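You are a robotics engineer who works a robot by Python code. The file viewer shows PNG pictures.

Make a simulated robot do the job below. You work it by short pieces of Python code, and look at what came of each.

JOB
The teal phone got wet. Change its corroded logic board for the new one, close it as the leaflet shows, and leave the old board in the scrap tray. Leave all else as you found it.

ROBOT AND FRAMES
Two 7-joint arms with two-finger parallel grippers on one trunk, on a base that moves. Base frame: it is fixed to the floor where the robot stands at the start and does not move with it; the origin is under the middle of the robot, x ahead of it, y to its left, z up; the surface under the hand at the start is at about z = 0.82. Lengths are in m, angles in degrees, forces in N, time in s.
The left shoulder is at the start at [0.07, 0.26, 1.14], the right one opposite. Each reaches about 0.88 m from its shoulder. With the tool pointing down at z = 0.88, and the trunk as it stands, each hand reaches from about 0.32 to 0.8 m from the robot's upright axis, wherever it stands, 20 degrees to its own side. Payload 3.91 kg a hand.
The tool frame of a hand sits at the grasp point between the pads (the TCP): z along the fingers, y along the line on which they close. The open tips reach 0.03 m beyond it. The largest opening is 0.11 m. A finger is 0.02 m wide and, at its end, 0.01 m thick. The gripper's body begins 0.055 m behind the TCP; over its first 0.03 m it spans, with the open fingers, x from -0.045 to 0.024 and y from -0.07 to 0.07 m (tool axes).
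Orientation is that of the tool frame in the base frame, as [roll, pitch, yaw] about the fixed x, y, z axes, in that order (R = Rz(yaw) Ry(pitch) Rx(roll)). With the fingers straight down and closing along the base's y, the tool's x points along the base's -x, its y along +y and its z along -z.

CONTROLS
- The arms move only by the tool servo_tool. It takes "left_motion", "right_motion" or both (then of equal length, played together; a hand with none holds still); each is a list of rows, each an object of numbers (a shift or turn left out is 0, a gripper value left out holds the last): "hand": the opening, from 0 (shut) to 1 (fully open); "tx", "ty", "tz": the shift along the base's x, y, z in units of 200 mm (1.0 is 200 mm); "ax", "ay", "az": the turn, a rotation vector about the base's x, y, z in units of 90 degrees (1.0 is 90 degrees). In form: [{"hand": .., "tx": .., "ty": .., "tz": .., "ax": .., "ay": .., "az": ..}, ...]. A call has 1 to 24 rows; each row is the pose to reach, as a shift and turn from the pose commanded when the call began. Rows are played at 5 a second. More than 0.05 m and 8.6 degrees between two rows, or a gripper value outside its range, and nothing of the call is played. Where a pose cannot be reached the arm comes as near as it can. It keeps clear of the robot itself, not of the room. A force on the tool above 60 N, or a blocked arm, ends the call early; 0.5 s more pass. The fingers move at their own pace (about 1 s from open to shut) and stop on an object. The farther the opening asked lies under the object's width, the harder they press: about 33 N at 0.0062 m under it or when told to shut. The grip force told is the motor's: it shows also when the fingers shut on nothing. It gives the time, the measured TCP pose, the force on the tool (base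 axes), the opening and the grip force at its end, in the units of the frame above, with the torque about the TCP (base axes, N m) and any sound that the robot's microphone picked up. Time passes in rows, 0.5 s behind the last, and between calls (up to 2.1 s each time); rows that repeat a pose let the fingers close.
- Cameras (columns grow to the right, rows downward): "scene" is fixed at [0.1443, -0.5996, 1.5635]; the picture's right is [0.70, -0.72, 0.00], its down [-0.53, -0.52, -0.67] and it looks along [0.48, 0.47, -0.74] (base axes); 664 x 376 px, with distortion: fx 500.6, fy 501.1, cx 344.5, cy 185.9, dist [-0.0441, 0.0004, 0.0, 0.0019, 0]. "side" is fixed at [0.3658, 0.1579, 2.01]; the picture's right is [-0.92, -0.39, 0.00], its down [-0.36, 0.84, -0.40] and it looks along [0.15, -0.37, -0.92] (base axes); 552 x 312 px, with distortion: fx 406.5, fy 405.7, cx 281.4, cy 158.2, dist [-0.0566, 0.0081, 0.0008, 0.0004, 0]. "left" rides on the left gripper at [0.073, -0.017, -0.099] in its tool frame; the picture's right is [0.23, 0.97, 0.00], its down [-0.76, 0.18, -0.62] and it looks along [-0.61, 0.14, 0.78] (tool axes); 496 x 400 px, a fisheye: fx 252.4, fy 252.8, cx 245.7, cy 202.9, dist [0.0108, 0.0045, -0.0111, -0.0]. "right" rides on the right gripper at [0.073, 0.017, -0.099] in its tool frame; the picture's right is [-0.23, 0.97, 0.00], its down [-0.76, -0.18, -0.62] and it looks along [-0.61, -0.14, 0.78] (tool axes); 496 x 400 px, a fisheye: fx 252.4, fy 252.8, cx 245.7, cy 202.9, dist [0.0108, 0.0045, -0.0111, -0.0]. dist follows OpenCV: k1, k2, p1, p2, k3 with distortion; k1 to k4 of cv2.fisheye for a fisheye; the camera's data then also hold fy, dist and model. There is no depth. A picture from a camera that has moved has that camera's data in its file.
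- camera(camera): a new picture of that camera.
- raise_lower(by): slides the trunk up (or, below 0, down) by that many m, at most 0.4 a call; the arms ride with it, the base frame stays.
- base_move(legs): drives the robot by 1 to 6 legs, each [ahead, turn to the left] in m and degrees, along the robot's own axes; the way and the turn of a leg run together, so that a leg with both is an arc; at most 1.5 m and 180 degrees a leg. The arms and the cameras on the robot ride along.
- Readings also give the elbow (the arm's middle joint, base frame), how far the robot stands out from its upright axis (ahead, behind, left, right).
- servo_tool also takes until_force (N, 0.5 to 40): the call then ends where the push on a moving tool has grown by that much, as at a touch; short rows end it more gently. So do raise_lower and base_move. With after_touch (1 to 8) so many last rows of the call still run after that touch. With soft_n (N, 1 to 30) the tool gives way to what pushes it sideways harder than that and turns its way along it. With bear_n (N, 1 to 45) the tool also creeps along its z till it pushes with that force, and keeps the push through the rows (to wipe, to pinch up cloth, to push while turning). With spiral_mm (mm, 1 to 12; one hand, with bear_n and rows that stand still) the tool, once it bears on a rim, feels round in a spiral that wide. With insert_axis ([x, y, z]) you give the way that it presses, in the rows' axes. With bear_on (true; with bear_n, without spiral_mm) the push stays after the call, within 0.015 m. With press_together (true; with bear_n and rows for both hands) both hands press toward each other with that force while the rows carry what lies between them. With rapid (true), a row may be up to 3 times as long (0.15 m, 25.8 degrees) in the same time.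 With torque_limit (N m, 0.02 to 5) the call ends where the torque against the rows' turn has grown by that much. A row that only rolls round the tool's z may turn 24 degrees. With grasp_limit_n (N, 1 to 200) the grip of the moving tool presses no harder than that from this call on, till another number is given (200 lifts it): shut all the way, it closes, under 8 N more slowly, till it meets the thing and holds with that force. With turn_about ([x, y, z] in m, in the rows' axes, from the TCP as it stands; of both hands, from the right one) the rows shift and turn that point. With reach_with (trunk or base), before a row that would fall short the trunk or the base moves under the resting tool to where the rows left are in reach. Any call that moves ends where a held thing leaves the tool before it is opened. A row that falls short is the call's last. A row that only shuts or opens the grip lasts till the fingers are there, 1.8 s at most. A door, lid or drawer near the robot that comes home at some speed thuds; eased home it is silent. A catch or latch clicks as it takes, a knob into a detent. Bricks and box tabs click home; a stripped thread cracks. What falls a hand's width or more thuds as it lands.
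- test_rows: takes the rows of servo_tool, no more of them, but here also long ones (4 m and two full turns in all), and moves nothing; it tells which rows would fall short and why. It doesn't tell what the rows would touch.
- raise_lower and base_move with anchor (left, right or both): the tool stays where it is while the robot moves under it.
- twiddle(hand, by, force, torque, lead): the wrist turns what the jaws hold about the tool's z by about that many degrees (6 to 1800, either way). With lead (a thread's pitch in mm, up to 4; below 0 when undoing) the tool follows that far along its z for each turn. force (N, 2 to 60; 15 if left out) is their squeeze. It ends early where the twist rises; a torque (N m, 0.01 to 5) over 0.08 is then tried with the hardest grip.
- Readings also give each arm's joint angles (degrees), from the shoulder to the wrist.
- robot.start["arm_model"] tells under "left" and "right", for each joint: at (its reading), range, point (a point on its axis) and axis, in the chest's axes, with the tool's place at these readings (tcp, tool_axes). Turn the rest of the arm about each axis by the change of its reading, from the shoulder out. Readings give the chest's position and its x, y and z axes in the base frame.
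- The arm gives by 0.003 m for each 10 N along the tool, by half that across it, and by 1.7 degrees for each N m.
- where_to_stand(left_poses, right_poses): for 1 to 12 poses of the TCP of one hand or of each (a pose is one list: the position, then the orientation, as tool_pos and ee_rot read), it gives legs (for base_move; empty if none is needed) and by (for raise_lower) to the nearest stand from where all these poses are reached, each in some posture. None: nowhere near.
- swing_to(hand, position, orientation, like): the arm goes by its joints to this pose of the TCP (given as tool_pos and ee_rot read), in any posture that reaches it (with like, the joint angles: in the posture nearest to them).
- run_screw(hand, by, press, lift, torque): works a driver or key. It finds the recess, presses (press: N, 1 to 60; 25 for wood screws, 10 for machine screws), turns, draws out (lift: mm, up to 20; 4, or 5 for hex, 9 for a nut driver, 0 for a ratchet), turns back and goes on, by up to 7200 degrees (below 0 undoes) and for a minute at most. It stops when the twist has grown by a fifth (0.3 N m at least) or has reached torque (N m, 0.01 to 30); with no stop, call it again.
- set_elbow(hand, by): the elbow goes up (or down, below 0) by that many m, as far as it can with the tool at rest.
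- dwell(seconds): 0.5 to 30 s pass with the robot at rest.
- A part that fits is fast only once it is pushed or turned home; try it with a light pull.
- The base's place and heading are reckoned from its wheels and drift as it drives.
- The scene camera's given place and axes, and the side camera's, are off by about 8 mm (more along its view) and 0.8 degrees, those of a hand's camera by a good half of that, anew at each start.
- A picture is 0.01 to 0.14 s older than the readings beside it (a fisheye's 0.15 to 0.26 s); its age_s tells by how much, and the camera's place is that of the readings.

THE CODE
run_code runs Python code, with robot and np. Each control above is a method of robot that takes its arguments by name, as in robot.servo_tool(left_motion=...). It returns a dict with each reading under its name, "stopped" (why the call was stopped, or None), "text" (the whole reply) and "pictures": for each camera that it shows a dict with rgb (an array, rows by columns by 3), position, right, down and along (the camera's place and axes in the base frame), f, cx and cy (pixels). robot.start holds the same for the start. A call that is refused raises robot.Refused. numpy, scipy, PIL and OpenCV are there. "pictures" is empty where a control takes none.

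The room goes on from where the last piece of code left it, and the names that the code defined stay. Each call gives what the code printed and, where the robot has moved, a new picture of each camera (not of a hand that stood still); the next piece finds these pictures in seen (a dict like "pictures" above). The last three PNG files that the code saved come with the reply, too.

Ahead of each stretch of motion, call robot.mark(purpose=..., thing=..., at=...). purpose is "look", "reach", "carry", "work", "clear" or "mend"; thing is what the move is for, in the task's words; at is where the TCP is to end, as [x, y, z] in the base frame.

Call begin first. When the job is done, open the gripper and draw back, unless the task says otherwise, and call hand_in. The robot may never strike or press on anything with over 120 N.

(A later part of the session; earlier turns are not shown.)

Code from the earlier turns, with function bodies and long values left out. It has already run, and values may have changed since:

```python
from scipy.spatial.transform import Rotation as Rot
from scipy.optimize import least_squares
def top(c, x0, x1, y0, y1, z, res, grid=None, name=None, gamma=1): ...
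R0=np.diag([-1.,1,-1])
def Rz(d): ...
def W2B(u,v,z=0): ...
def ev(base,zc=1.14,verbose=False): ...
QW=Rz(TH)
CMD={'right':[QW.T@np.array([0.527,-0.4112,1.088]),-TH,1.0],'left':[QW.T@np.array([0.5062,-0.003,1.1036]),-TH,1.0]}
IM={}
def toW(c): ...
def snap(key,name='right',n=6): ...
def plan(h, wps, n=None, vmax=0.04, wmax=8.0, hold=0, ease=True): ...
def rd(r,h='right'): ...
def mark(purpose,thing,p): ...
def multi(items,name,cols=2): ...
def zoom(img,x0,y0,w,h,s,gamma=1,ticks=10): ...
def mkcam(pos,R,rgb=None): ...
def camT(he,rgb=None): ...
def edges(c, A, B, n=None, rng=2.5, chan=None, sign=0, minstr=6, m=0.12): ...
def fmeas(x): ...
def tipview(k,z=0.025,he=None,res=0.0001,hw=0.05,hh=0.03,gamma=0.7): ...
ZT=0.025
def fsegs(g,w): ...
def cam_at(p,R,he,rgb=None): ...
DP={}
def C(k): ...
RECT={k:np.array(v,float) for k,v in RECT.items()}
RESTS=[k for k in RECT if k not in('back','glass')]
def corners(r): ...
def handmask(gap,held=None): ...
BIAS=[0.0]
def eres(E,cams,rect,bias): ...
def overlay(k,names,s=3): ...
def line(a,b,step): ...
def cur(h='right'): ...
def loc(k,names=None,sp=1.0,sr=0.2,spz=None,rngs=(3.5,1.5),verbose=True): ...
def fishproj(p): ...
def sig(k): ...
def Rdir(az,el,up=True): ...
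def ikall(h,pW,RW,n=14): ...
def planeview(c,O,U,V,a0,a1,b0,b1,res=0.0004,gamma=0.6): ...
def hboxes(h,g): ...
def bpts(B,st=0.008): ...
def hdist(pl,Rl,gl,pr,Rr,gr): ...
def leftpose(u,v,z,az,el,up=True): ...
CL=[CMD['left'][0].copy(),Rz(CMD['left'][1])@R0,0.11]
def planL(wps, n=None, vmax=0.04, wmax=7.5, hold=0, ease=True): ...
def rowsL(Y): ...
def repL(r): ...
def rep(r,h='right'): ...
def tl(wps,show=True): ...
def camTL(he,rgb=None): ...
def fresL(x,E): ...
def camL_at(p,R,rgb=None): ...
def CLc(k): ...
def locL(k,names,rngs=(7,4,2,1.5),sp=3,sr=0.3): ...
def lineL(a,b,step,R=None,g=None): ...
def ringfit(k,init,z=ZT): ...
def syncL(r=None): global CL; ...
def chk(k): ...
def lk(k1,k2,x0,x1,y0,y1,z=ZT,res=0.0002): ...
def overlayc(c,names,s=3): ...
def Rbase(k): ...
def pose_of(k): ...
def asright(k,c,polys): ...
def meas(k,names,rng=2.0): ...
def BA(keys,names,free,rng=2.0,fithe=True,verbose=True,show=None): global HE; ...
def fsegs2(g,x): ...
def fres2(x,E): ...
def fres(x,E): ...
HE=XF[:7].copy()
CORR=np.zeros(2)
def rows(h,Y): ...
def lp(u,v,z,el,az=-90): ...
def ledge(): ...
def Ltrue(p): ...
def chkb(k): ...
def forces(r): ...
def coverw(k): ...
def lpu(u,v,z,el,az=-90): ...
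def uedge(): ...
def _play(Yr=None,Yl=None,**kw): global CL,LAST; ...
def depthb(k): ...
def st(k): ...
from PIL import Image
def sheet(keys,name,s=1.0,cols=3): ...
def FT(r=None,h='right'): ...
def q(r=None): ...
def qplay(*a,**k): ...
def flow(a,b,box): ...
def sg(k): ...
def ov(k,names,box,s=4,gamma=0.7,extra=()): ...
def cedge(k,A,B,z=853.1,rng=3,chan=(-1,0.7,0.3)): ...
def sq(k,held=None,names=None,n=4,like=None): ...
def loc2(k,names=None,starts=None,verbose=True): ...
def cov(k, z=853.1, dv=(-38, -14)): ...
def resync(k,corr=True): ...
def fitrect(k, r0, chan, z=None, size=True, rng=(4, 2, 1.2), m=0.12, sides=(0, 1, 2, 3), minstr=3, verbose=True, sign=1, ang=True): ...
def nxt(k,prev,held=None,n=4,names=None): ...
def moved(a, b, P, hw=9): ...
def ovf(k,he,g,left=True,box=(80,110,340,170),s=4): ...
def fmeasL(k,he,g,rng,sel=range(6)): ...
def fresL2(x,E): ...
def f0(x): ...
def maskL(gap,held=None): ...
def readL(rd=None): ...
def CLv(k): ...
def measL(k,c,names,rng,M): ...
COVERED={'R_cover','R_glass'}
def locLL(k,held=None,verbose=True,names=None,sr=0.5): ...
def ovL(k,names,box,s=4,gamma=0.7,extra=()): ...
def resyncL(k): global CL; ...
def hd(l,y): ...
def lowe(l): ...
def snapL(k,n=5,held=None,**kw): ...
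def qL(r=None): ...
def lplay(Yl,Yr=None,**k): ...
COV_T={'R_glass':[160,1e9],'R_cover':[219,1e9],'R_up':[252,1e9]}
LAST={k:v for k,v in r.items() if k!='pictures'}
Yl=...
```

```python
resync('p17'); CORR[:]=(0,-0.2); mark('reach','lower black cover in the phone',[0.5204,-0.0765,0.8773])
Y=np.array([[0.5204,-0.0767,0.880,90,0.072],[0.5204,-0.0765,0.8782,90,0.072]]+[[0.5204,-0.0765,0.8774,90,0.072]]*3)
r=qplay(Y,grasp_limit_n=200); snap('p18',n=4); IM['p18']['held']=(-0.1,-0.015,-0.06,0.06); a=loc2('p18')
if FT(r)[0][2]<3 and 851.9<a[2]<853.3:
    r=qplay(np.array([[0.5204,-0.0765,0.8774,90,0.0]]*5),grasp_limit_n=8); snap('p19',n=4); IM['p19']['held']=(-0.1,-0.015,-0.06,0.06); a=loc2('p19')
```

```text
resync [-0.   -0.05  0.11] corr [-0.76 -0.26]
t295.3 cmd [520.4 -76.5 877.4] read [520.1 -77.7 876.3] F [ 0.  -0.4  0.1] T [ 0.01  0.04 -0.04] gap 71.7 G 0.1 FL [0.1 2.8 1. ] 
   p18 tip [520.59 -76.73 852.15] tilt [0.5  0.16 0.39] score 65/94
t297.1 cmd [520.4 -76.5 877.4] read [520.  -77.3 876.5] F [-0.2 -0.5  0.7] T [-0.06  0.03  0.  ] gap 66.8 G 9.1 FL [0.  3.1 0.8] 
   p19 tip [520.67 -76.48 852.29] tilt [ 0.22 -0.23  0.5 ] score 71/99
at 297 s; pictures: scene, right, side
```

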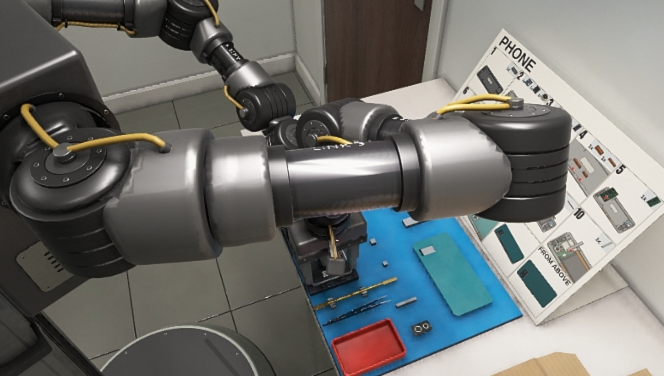

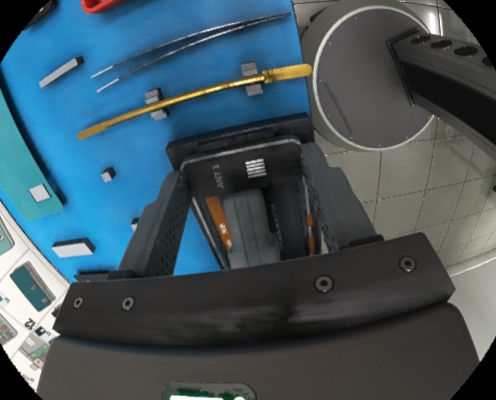

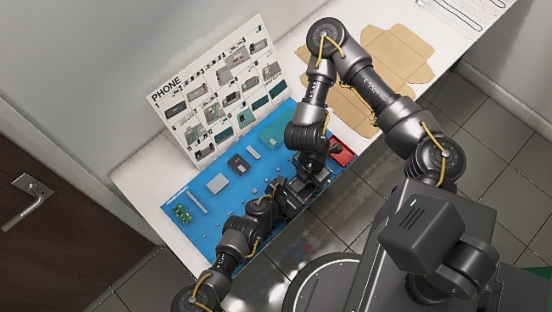

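```python
mark('carry','lower black cover',[0.7124,-0.0193,0.8648])
Yl=[(*lp(520.3,-63,857,28),0.001),(*lp(520.3,-56,858,28),0.001)]
old=list(CL); CL=list(Yl[-1]); Yl+=planL([(*lp(521,0,876,29),0.001),(*lp(523,90,897,36),0.001),(*lp(525,150,905,45),0.001)],n=9,hold=1); CL=old
Yr=np.array([[0.5204,-0.0765,0.8774,90,0.0]]*3+[[0.5204,-0.0762,0.8795,90,0.0],[0.5204,-0.076,0.884,90,0.0],[0.5204,-0.076,0.890,90,0.0],[0.5204,-0.076,0.893,90,0.0]])
r=lplay(Yl,Yr); snap('p20',n=8); IM['p20']['held']=(-0.014,0.014,-0.036,0.036); a=loc2('p20')
print(flow('p19','p20',(242,152,270,180)))
im=top(C('p20'),0.475,0.565,-0.10,0.0,0.850,0.0001,grid=0.01,gamma=0.5); Image.fromarray(im).save('s1.png')
```

```text
L t299.7 lower cmd [525. 150. 905.] F [ 0.1 -1.5 -0.1] T [-0.02  0.02  0.02] gap 0.4 G 24.5  []
t299.7 cmd [520.4 -76.  893. ] read [520.  -75.6 891.1] F [-0.4 -0.4  0.6] T [0.02 0.01 0.01] gap 66.8 G 8.8 FL [ 0.1 -1.5 -0.1] 
   p20 tip [521.64 -75.66 867.63] tilt [ 0.53 -0.09  0.4 ] score 76/96
[0.02 0.09]
at 300 s; pictures: scene, right, left, side, s1.png
```

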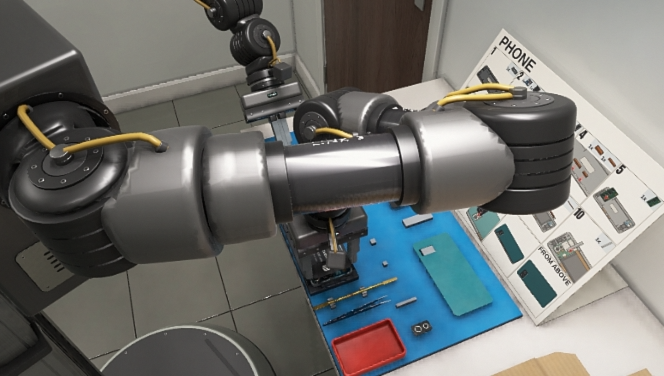

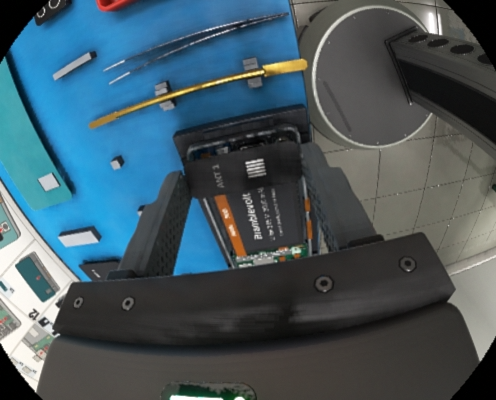

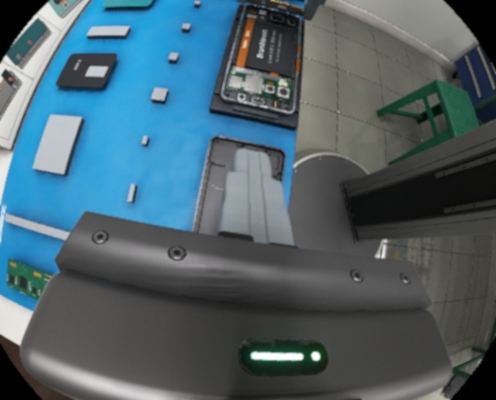

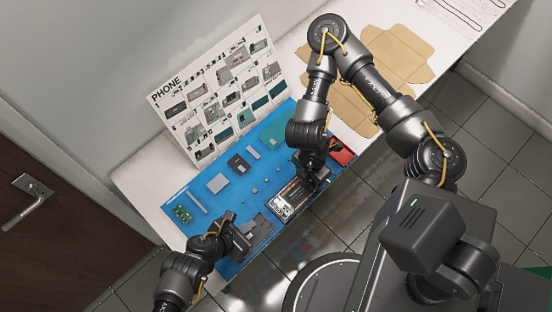

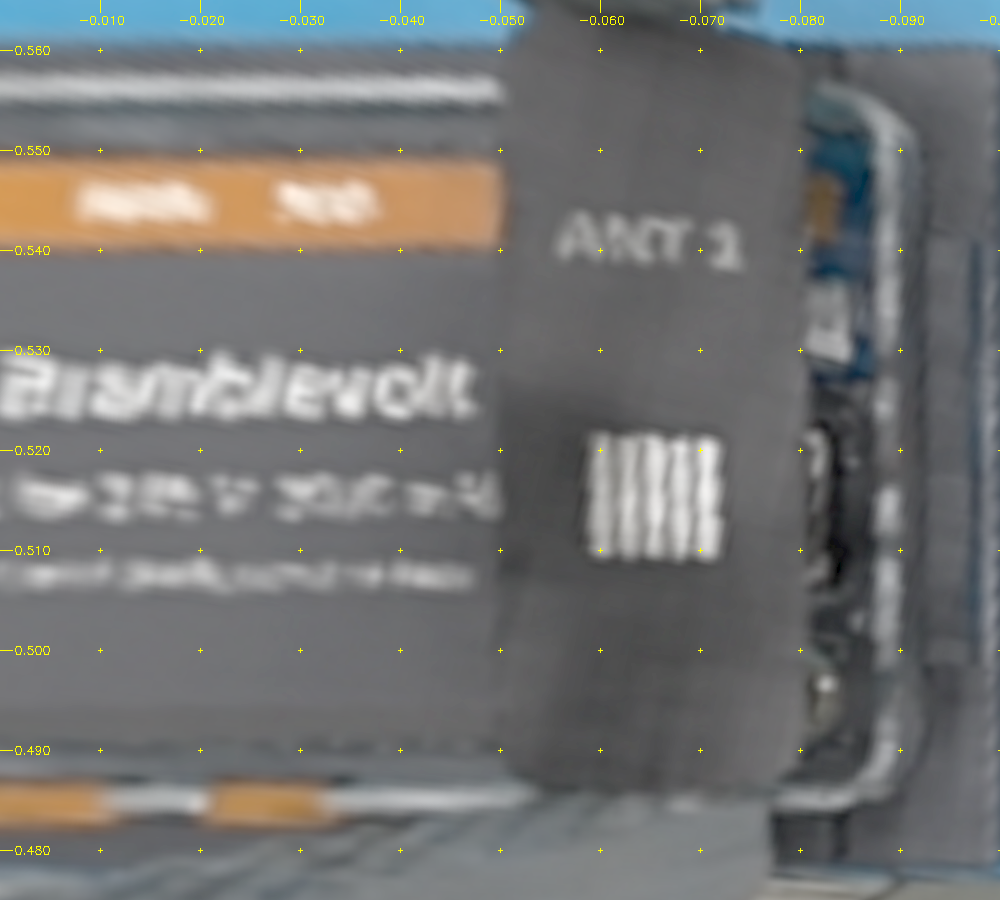

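```python
TILT=np.zeros(3)
_snap=snap
def snap(key,name='right',n=6):
    c=_snap(key,name,n)
    if name=='right': c['Rb']=Rot.from_rotvec(np.radians(TILT)).as_matrix()@Rz(CMD['right'][1])@R0
    return c
def loc(k,names=None,sp=1.0,sr=0.2,spz=None,rngs=(3.5,1.5),verbose=True):
    names=names or RESTS
    for rng in rngs:
        E=meas(k,names,rng)
        if not E: return
        p=IM[k]['cmd'][0]; S=np.array([sp,sp,spz or sp,sr,sr,sr]); Rb=Rbase(k); mu=IM[k].get('prior',np.zeros(6))
        def f(d):
            cams={k:cam_at(p+d[:3]/1000,Rot.from_rotvec(np.radians(d[3:])).as_matrix()@Rb,HE)}
            return np.r_[np.concatenate(eres(E,cams,RECT,BIAS[0]))/0.3,(d-mu)/S]
        s=least_squares(f,DP.get(k,np.zeros(6)),loss='soft_l1'); DP[k]=s.x
    IM[k]['sd']=np.sqrt(np.diag(np.linalg.inv(s.jac.T@s.jac)))
    pp,RR=pose_of(k); tip=pp+RR@np.array([0,0,ZT])
    if verbose: print(k,'d',s.x.round(2),'sd',IM[k]['sd'].round(2),'n',len(s.fun)-6,'tip',(tip*1000).round(2))
    return tip
RRO=[np.array([1.0,0.3,0.5])]  # vision minus reading, right hand
def loc2(k,names=None,starts=None,verbose=True,sp=6,sr=1.0):
    names=names or RESTS; best=None
    rd=IM[k]['read']; p,yaw,g=IM[k]['cmd']
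    Rr=QW.T@Rot.from_euler('xyz',rd['right_ee_rot'],degrees=True).as_matrix(); rv=np.degrees(Rot.from_matrix(Rr@Rbase(k).T).as_rotvec())
    dp=QW.T@np.array(rd['right_tool_pos'])*1000+RRO[0]-p*1000
    S=[np.r_[dp,rv],np.zeros(6),np.r_[dp,0,0,0],np.r_[0,0,0,rv]]+list(starts or [])
    for s0 in S:
        DP[k]=np.array(s0,float)
        try: tip=loc(k,names,sp=sp,spz=sp,sr=sr,verbose=False,rngs=(4,2,1.2))
        except Exception: continue
        if tip is None: continue
        E=meas(k,names,1.2); e=np.concatenate(eres(E,{k:C(k)},RECT,BIAS[0])); sc=np.exp(-(e/0.35)**2).sum()
        if best is None or sc>best[0]: best=(sc,DP[k].copy(),tip,len(e),IM[k]['sd'])
    DP[k]=best[1]
    if verbose: print('  ',k,'tip',(best[2]*1000).round(2),'tilt',DP[k][3:].round(2),'sd',best[4][:3].round(2),'score %.0f/%d'%(best[0],best[3]))
    return best[2]*1000
def resync(k,corr=True,verbose=True):
    p,R=pose_of(k); old=CMD['right'][0].copy(); CMD['right'][0]=p.copy()
    if corr: CORR[:]=-DP[k][3:5]
    if verbose: print('   resync',((p-old)*1000).round(2),'corr',CORR.round(2))
resync('p20'); CORR[:]=CORR+[-11,0]; TILT[:]=(-11,0,0)
Y=plan('right',[(0.56,-0.068,0.900,90,0),(0.68,-0.027,0.892,90,0),(0.7124,-0.0193,0.874,90,0)],vmax=0.03,hold=2)
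r=qplay(Y); snap('p21',n=5); IM['p21']['held']=(-0.014,0.014,-0.036,0.036); a=loc2('p21')
Image.fromarray(ov('p21',RESTS,(0,0,496,300),2.5)).save('s1.png')
```

```text
resync [ 1.2   0.11 -0.37] corr [-0.53  0.09]
t301.9 cmd [712.4 -19.3 874. ] read [709.4 -20.9 871.8] F [ 0.6  0.1 -0.2] T [ 0.01 -0.01  0.02] gap 66.8 G 8.4 FL [-0.3 -0.4 -0.3] 
   p21 tip [710.46 -25.51 848.58] tilt [-0.47 -0.01  0.22] sd [0.44 0.51 1.27] score 45/48
at 302 s; pictures: scene, right, side, s1.png
```

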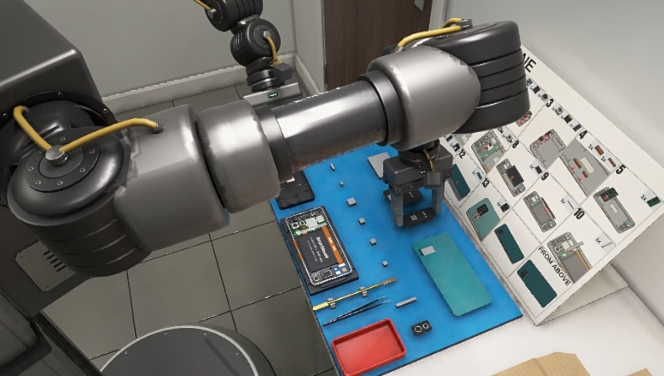

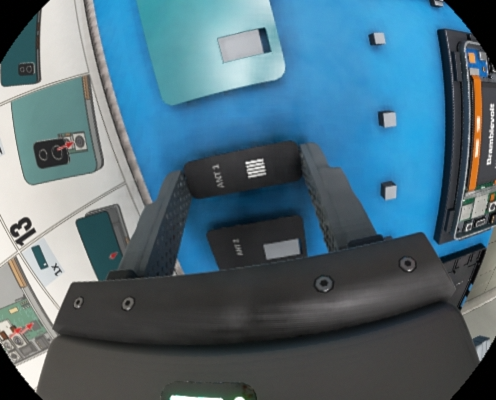

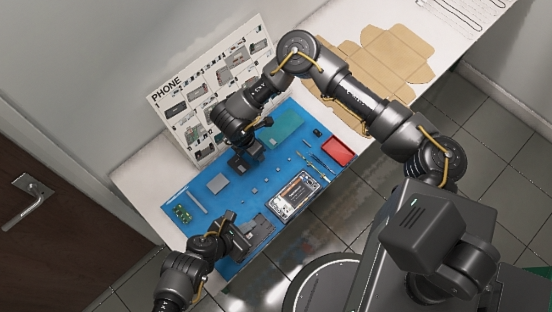

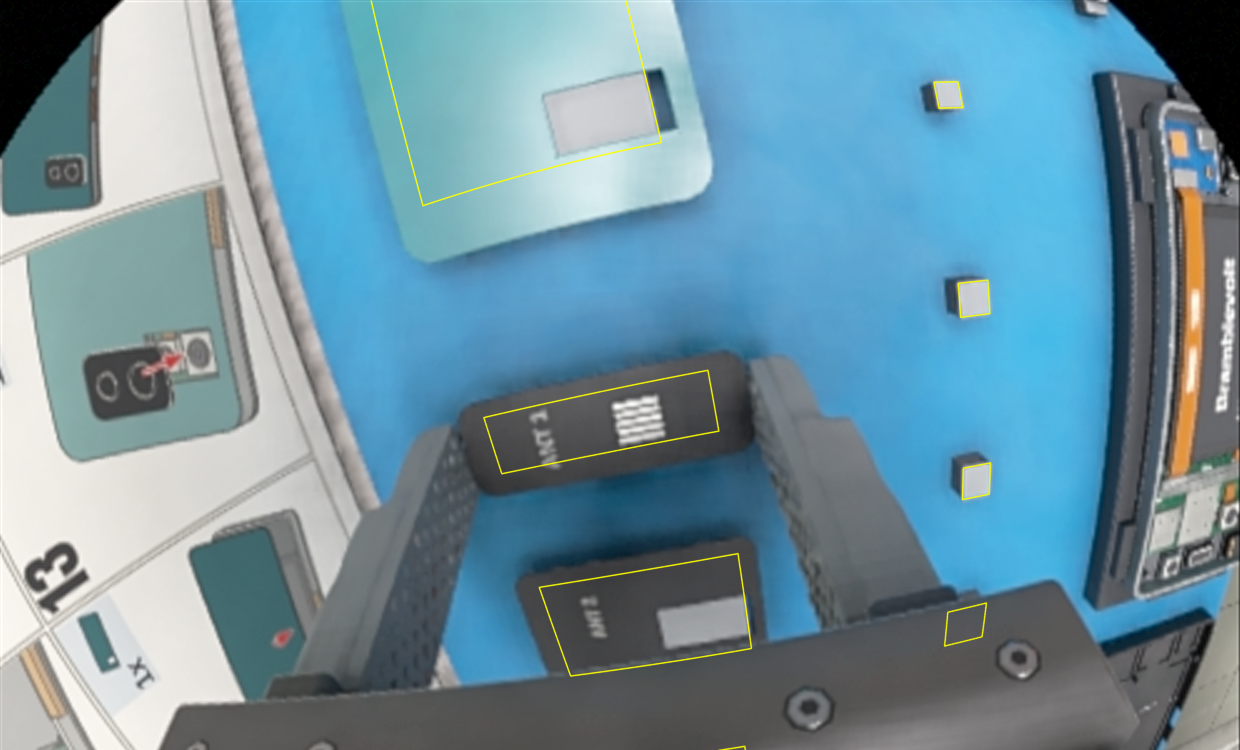

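```python
resync('p21'); COV_T['R_low']=[301,1e9]; COVERED.add('R_low')
p0=cur()
Y=np.vstack([[[0.7120,-0.0195,0.870,90,0]],[[0.7124,-0.0193,0.8675,90,0]],line([0.7124,-0.0193,0.8675,90,0],[0.7124,-0.0193,0.8628,90,0],0.0006)])
r=qplay(Y,until_force=1.2); snap('p22',n=5); IM['p22']['held']=(-0.014,0.014,-0.036,0.036); a=loc2('p22'); print(flow('p21','p22',(242,152,270,180)))
```

```text
resync [-1.97 -1.23 -0.92] corr [0.47 0.01]
t304.4 cmd [712.4 -19.3 862.8] read [711.6 -17.6 863.6] F [-0.3 -0.2  0.4] T [ 0.03 -0.01 -0.02] gap 66.8 G 9.1 FL [0.8 1.1 0.4] stopped in row 10 (right hand): the force on the tool changed by as much as was asked; the commanded pose now lies on the row's line, as far along as the tool got
   > stopped in row 10 (right hand): the force on the tool changed by as much as was asked; the commanded pose now lies on the row's line, as far along as the tool got
   p22 tip [712.16 -22.96 840.58] tilt [ 0.19 -0.21  0.11] sd [0.34 0.42 1.27] score 50/55
[0.01 0.01]
at 304 s; pictures: scene, right, side
```

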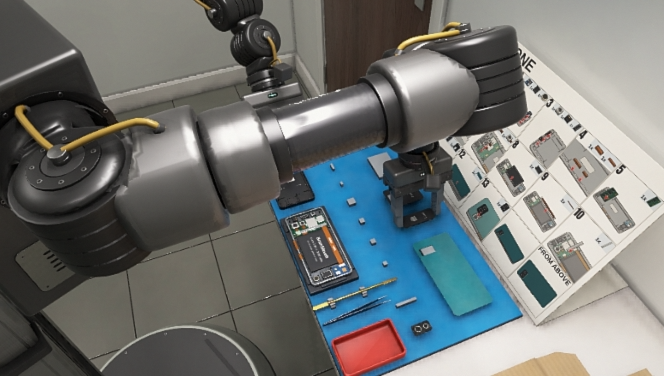

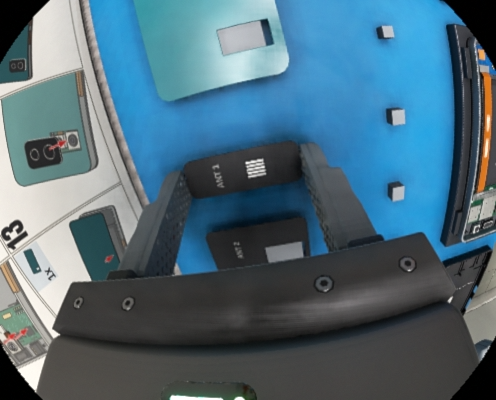

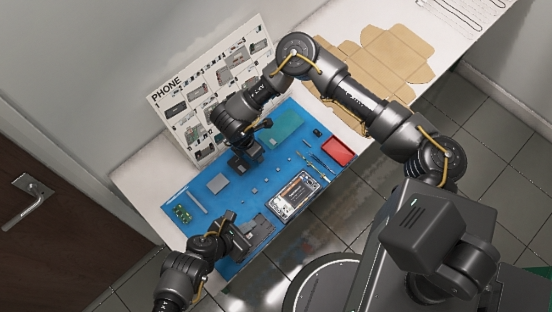

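```python
resync('p22',corr=False)
mark('clear','lower black cover',[0.712,-0.017,0.885])
p0=cur()
r=qplay(np.array([np.r_[p0[:4],0.076]]*2+[np.r_[p0[:3]+[0,0,0.001],90,0.076]]),grasp_limit_n=200); snap('p23',n=3)
Y=np.array([np.r_[p0[:3]+[0,0.001,0.008],90,0.076],np.r_[p0[:3]+[-0.004,0.003,0.02],90,0.076]]); r=qplay(Y)
mark('reach','bracket over the connectors',[0.524,0.008,0.884])
CORR[:]=(10.8,0.2); TILT[:]=0
Y=plan('right',[(0.66,-0.008,0.897,92,0.076),(0.55,0.005,0.895,98,0.076),(0.522,0.008,0.884,100,0.076)],hold=2)
print(min(hd(CL,y) for y in Y))
r=qplay(Y); snap('q0',n=16); loc2('q0'); snapL('l37',n=16)
im=top(C('q0'),0.48,0.56,-0.005,0.065,0.850,0.00007,grid=0.01,gamma=0.6); Image.fromarray(im).save('s1.png')
im=top(CLv('l37'),0.48,0.56,-0.005,0.065,0.850,0.00007,grid=0.01,gamma=0.8); Image.fromarray(im).save('s2.png')
im=top(C('p22'),0.48,0.56,-0.095,0.065,0.850,0.00012,grid=0.01,gamma=0.6); Image.fromarray(im).save('s3.png')
```

```text
resync [-0.34  1.03  2.33] corr [0. 0.]
t305.6 cmd [712.1 -18.3 866.1] read [712.7 -17.8 865.7] F [-0.2 -0.4  0. ] T [-0.   -0.02  0.02] gap 75.7 G 0.0 FL [-0.6  0.8  0.3] 
t306.3 cmd [708.1 -15.3 885.1] read [709.1 -14.  885.5] F [-0.2 -0.1  0.4] T [0.01 0.02 0.  ] gap 75.7 G 0.1 FL [-0.6  0.4 -0.1] 
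82.84268714091318
t308.2 cmd [522.   8. 884.] read [521.8   8.8 882. ] F [-0.7  0.   0.2] T [-0.02  0.01  0.01] gap 75.7 G 0.1 FL [ 0.2 -0.4 -0.2] 
   q0 tip [524.01   9.49 858.48] tilt [ 0.23 -1.9   0.2 ] sd [0.15 0.2  0.35] score 76/82
   l37 lower [527.74 149.76 905.92] upper [527.76 136.34 919.65] el 44.35 az 90.24 roll -0.14 d [0.81 0.2  7.14 0.25 0.35 0.23] sd [0.19 0.34 0.5 ] score 115/209
at 308 s; pictures: scene, right, side, s1.png, s2.png, s3.png
```

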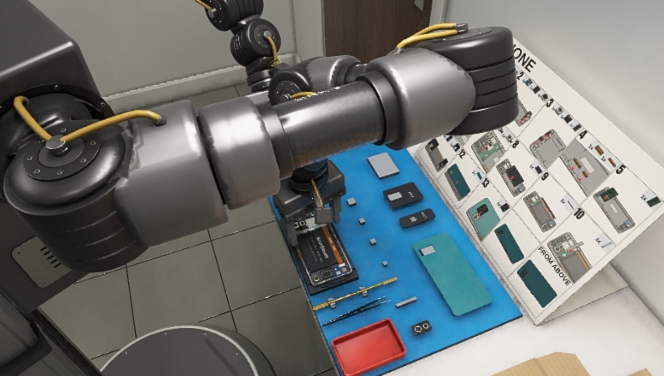

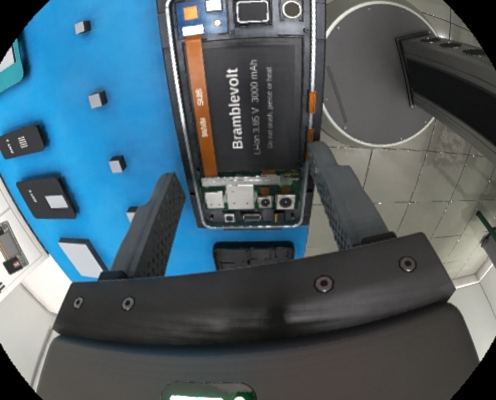

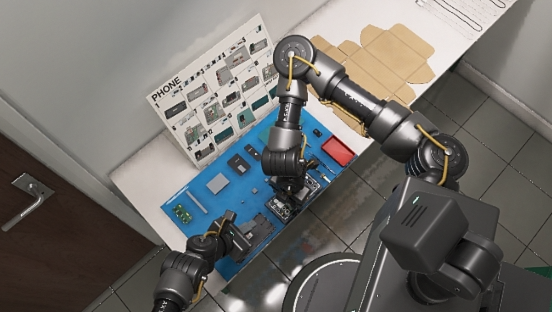

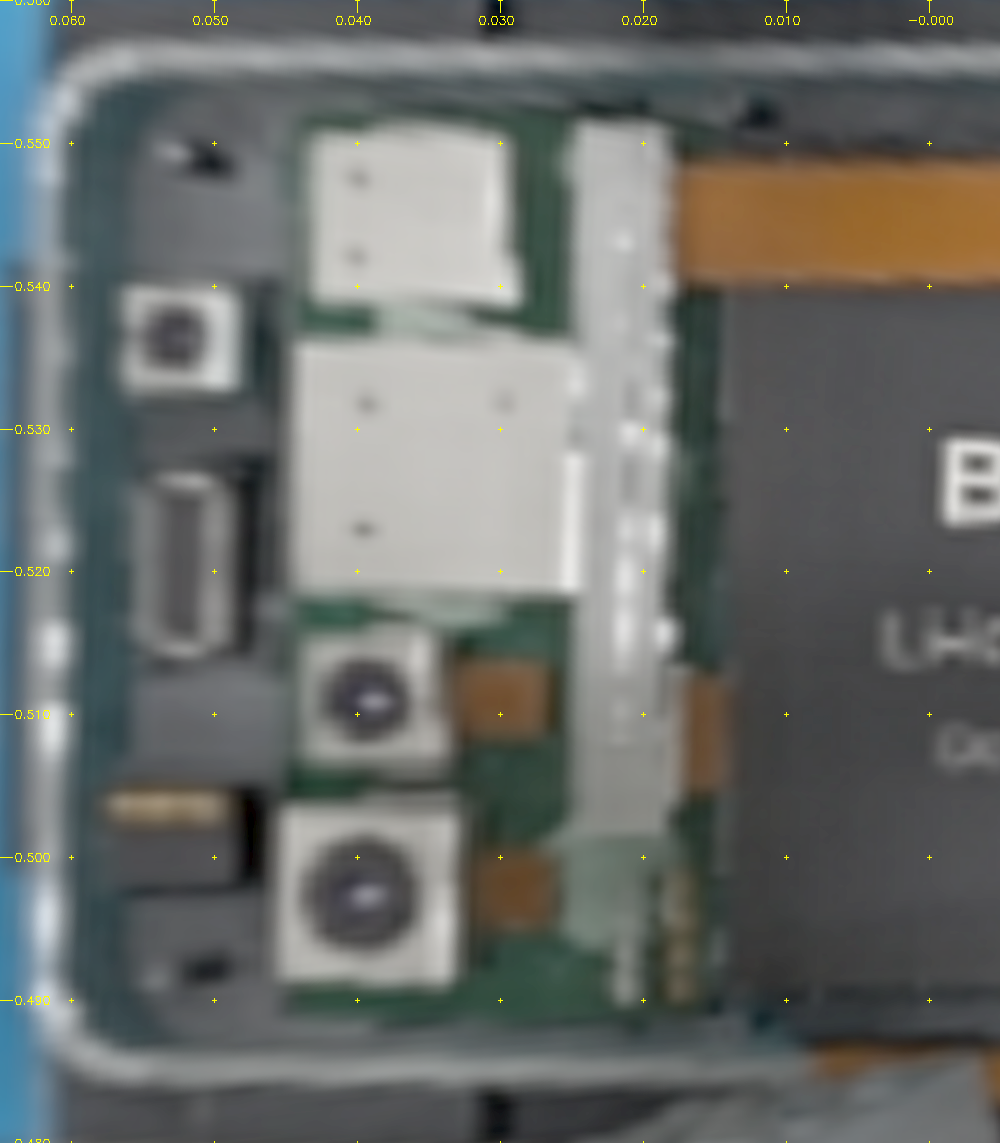

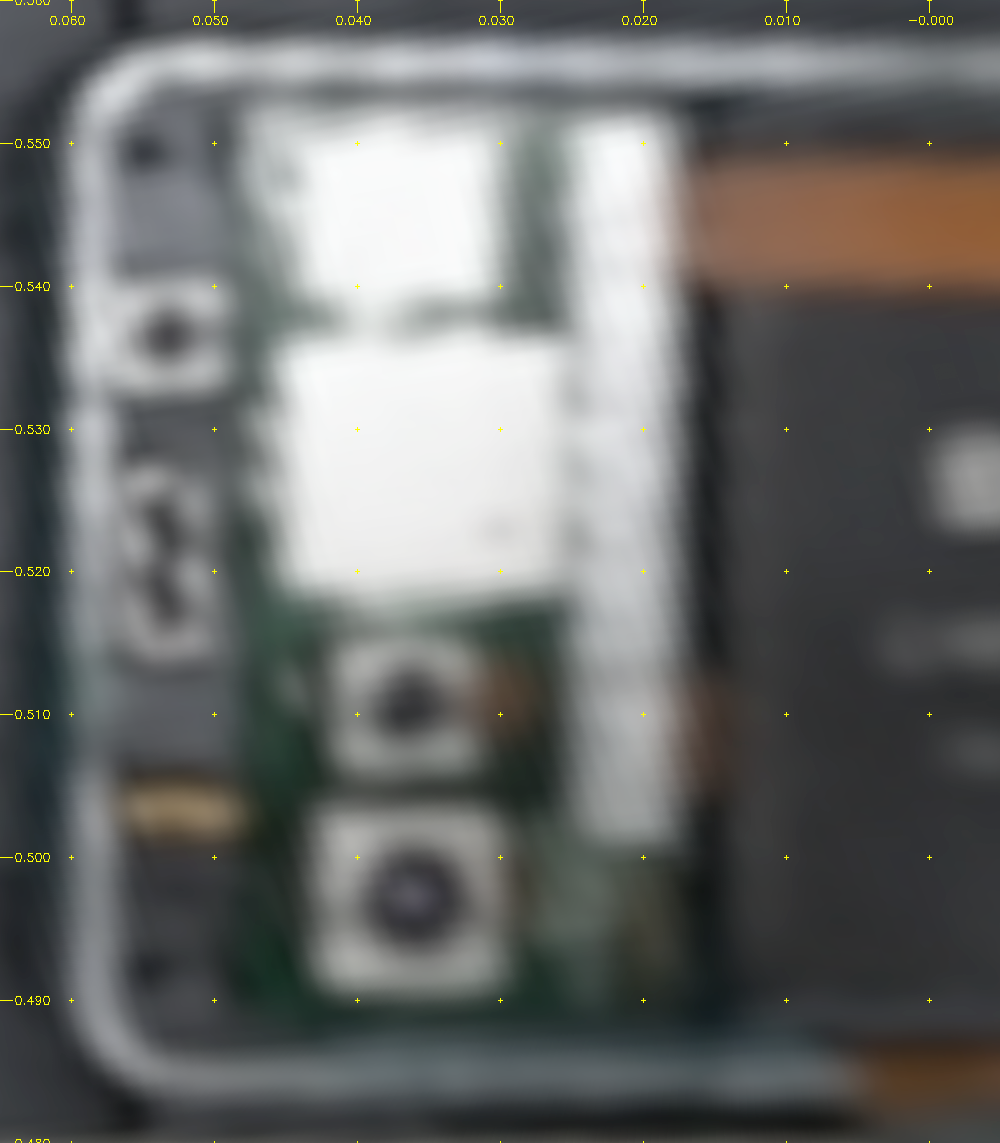

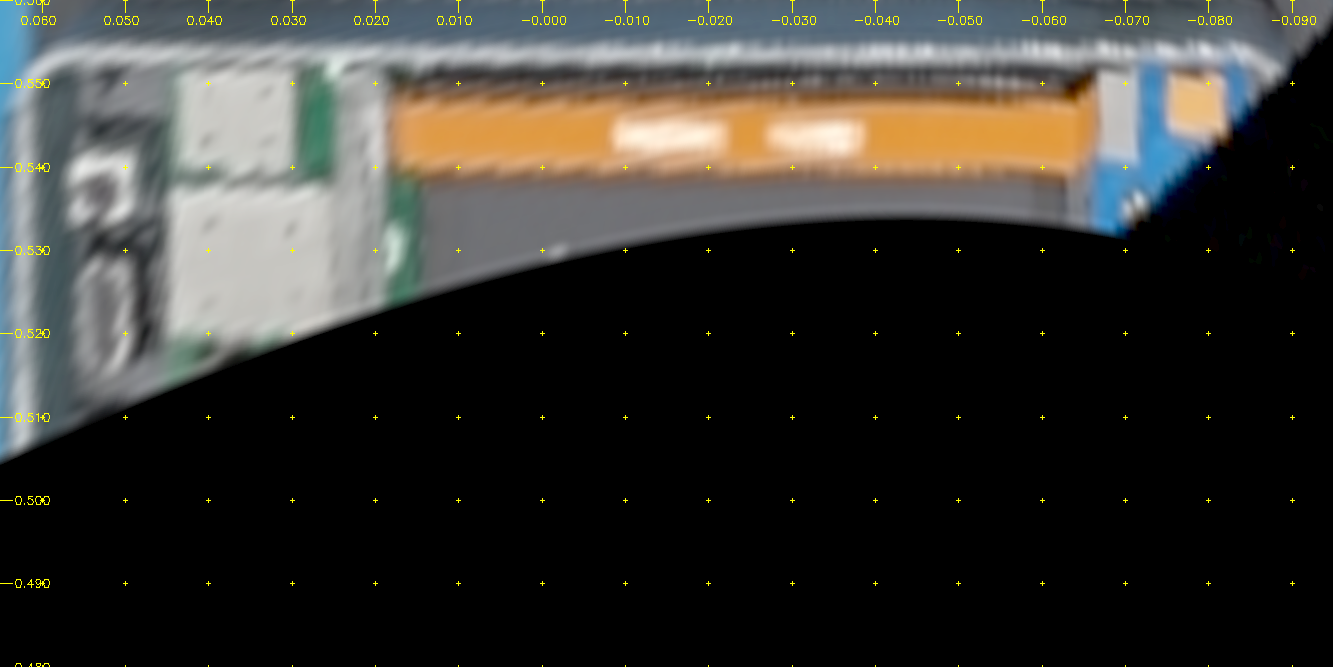

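```python
resync('q0')
mark('reach','bracket over the connectors',[0.5256,0.0065,0.875])
Y=np.array([[0.5245,0.008,0.8835,100,0.05],[0.525,0.007,0.883,100,0.025],[0.5256,0.0065,0.8825,100,0.001],[0.5256,0.0065,0.882,100,0.001],[0.5256,0.0065,0.880,100,0.001],[0.5256,0.0065,0.8785,100,0.001],[0.5256,0.0065,0.8775,100,0.001],[0.5256,0.0065,0.8775,100,0.001],[0.5256,0.0065,0.8775,100,0.001]])
r=qplay(Y); snap('q1',n=5); loc2('q1')
```

```text
resync [ 1.18  1.39 -0.54] corr [-0.23  1.9 ]
t310.1 cmd [525.6   6.5 877.5] read [524.9   5.  877.3] F [-0.   0.2 -0.4] T [-0.03 -0.01 -0.05] gap 0.0 G 26.0 FL [ 0.   0.1 -0.2] 
   q1 tip [525.22   4.74 852.33] tilt [-0.11  0.07  0.26] sd [0.12 0.16 0.18] score 112/124
at 310 s; pictures: scene, right, side
```

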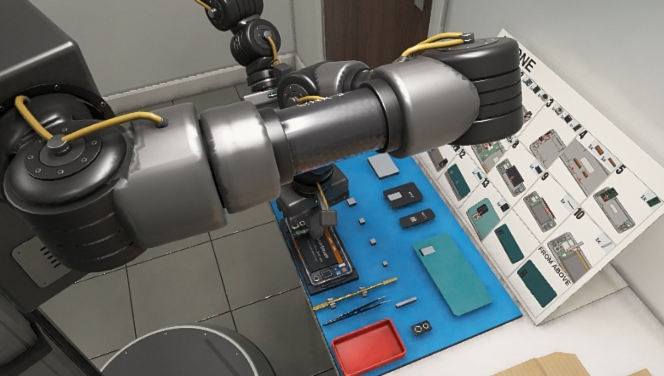

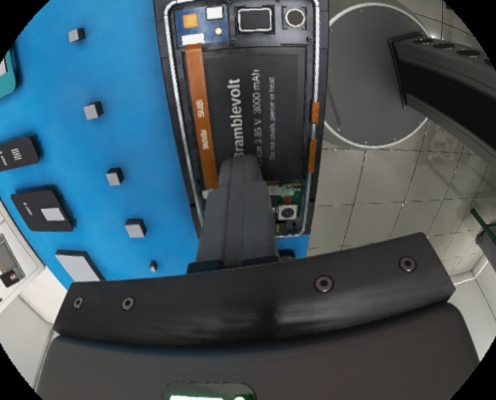

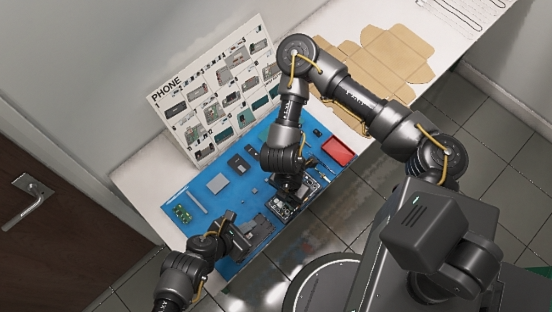

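```python
resync('q1'); mark('work','bracket over the connectors',[0.5256,0.012,0.877])
Y=np.array([[0.5256,0.006,0.8757,100,0.001],[0.5256,0.0068,0.8746,100,0.001],[0.5256,0.008,0.8746,100,0.001],[0.5256,0.0095,0.8747,100,0.001],[0.5256,0.011,0.8748,100,0.001]]+[[0.5256,0.0125,0.8749,100,0.001]]*4)
r=qplay(Y); a=nxt('q2','q1'); prev='q2'; z0=a[2]
if 'heard' not in r['text'] and FT(r)[0][1]<-4 and a[1]<11:
  for i,z in enumerate([0.8760,0.8768,0.8776]):
    r=qplay(np.array([[0.5256,0.0125,z,100,0.001]]*4)); k='q%d'%(3+i); a=nxt(k,prev); prev=k
    if r['stopped'] or 'heard' in r['text'] or a[2]>z0+0.5: break
```

```text
resync [-0.34 -1.71 -0.17] corr [ 0.11 -0.07]
t312.0 cmd [525.6  12.5 874.9] read [524.5  11.9 875.5] F [ 0.3 -3.9  1.3] T [-0.1  -0.04 -0.07] gap 0.0 G 25.7 FL [0.2 0.1 0. ] 
   q2 tip [525.56  11.41 850.18] tilt [-0.33  0.04  0.24] sd [0.1  0.16 0.18] score 117/128
at 312 s; pictures: scene, right, side
```

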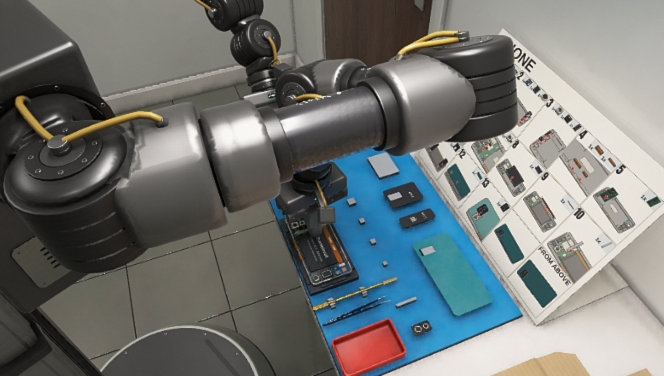

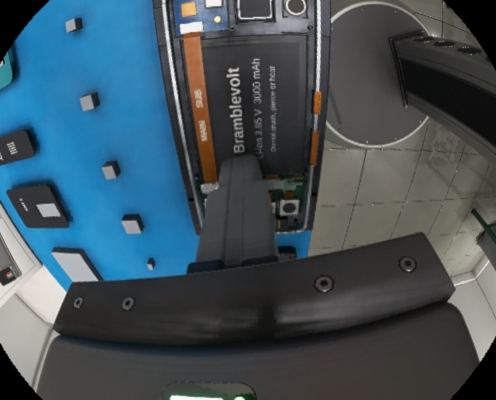

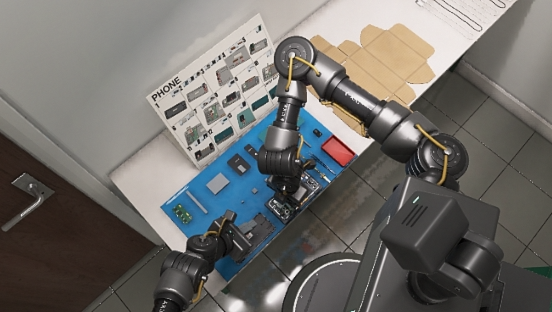

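```python
print(moved('q1','q2',(525,-38,850)))
prev='q2'; z0=850.18
for i,(v,z) in enumerate([(0.0137,0.8753),(0.0139,0.8762),(0.0139,0.8770),(0.0139,0.8778)]):
    r=qplay(np.array([[0.5256,v,z,100,0.001]]*4)); k='q%d'%(3+i); a=nxt(k,prev); prev=k
    if r['stopped'] or 'heard' in r['text'] or a[2]>z0+0.45 or a[1]>12.5: break
snapL('l38',n=8); im=top(CLv('l38'),0.48,0.56,-0.005,0.065,0.8507,0.0001,grid=0.01,gamma=0.8); Image.fromarray(im).save('s2.png')
```

```text
('px', array([-0.07,  1.45]), 'per mm z', array([-0.07,  0.39]), 'xy', array([0.09, 0.74]))
t312.9 cmd [525.6  13.7 875.3] read [525.9  15.2 875.7] F [-0.2 -0.3  0.1] T [-0.03  0.02 -0.02] gap 0.0 G 25.9 FL [ 0.1 -0.1 -0.4] 
   > heard: pop
   q3 tip [526.03  15.39 851.21] tilt [-0.2   0.03  0.25] sd [0.1  0.16 0.18] score 122/133
   l38 lower [527.13 150.11 905.55] upper [527.15 136.69 919.29] el 44.33 az 90.22 roll -0.13 d [0.11 0.51 6.97 0.23 0.36 0.12] sd [0.19 0.38 0.5 ] score 113/209
at 313 s; pictures: scene, side, s2.png
```

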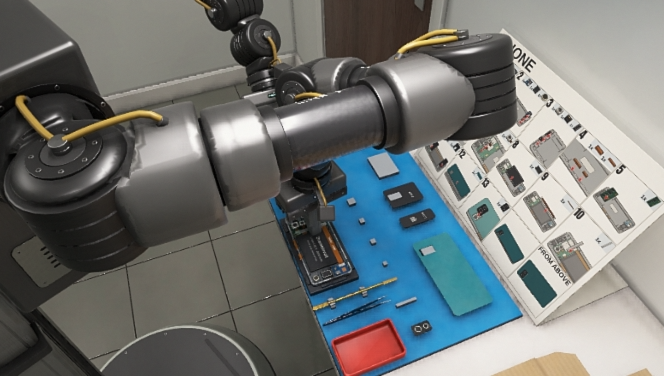

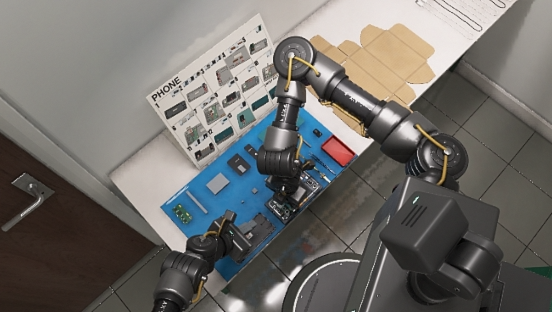

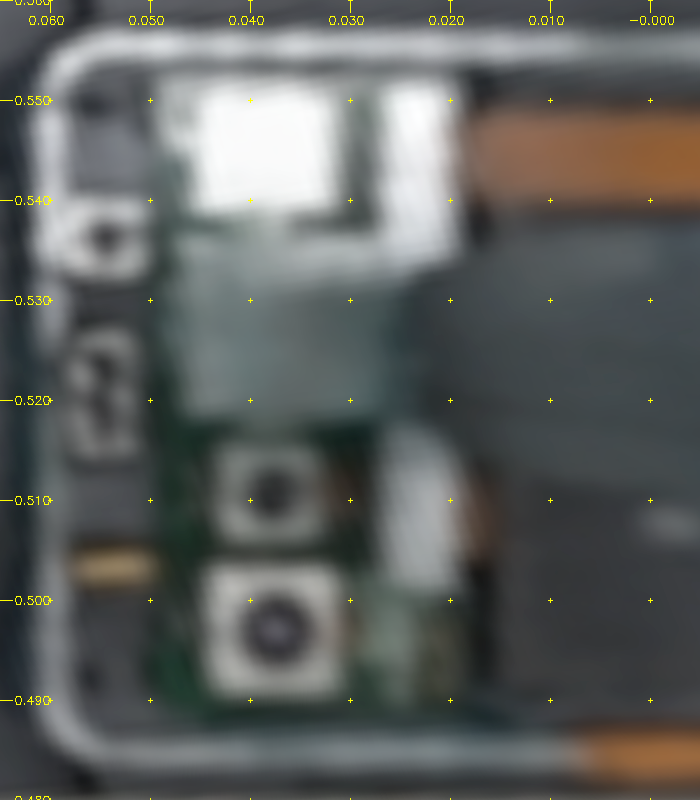

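```python
import inspect
nxt('q4','q3',n=8)
a=top(C('q4'),0.475,0.565,-0.02,0.07,0.8505,0.0001,grid=0.01,gamma=0.7)
b=top(C('q0'),0.475,0.565,-0.02,0.07,0.8505,0.0001,grid=0.01,gamma=0.7)
Image.fromarray(np.hstack([b,a])).save('a.png')
Image.fromarray(zoom(IM['q4']['rgb'],0,0,496,400,2.4,gamma=0.7,ticks=0)).save('b.png')
s=robot.camera(camera='scene')['pictures']['scene']['rgb']
Image.fromarray(zoom(s,0,0,664,376,2,ticks=0)).save('c.png')
print(LAST['right_joints'] if 'right_joints' in LAST else LAST.keys())
```

```text
q4 tip [526.03  15.4  851.2 ] tilt [-0.2   0.03  0.25] sd [0.1  0.16 0.18] score 122/133
dict_keys(['stopped', 'text', 'time_s', 'left_tool_pos', 'left_ee_rot', 'left_wrist_force', 'left_mean force', 'left_ft_torque', 'left_finger_gap', 'left_gripper_force', 'left_joint angles', 'left_elbow', 'right_tool_pos', 'right_ee_rot', 'right_wrist_force', 'right_mean force', 'right_ft_torque', 'right_finger_gap', 'right_gripper_force', 'right_joint angles', 'right_elbow', "right joints allow a turn about the tool's z of", 'trunk travel left (down, up)', 'robot x, y, heading', 'stands out', 'chest position', 'chest axes', 'heard'])
at 313 s; pictures: a.png, b.png, c.png
```

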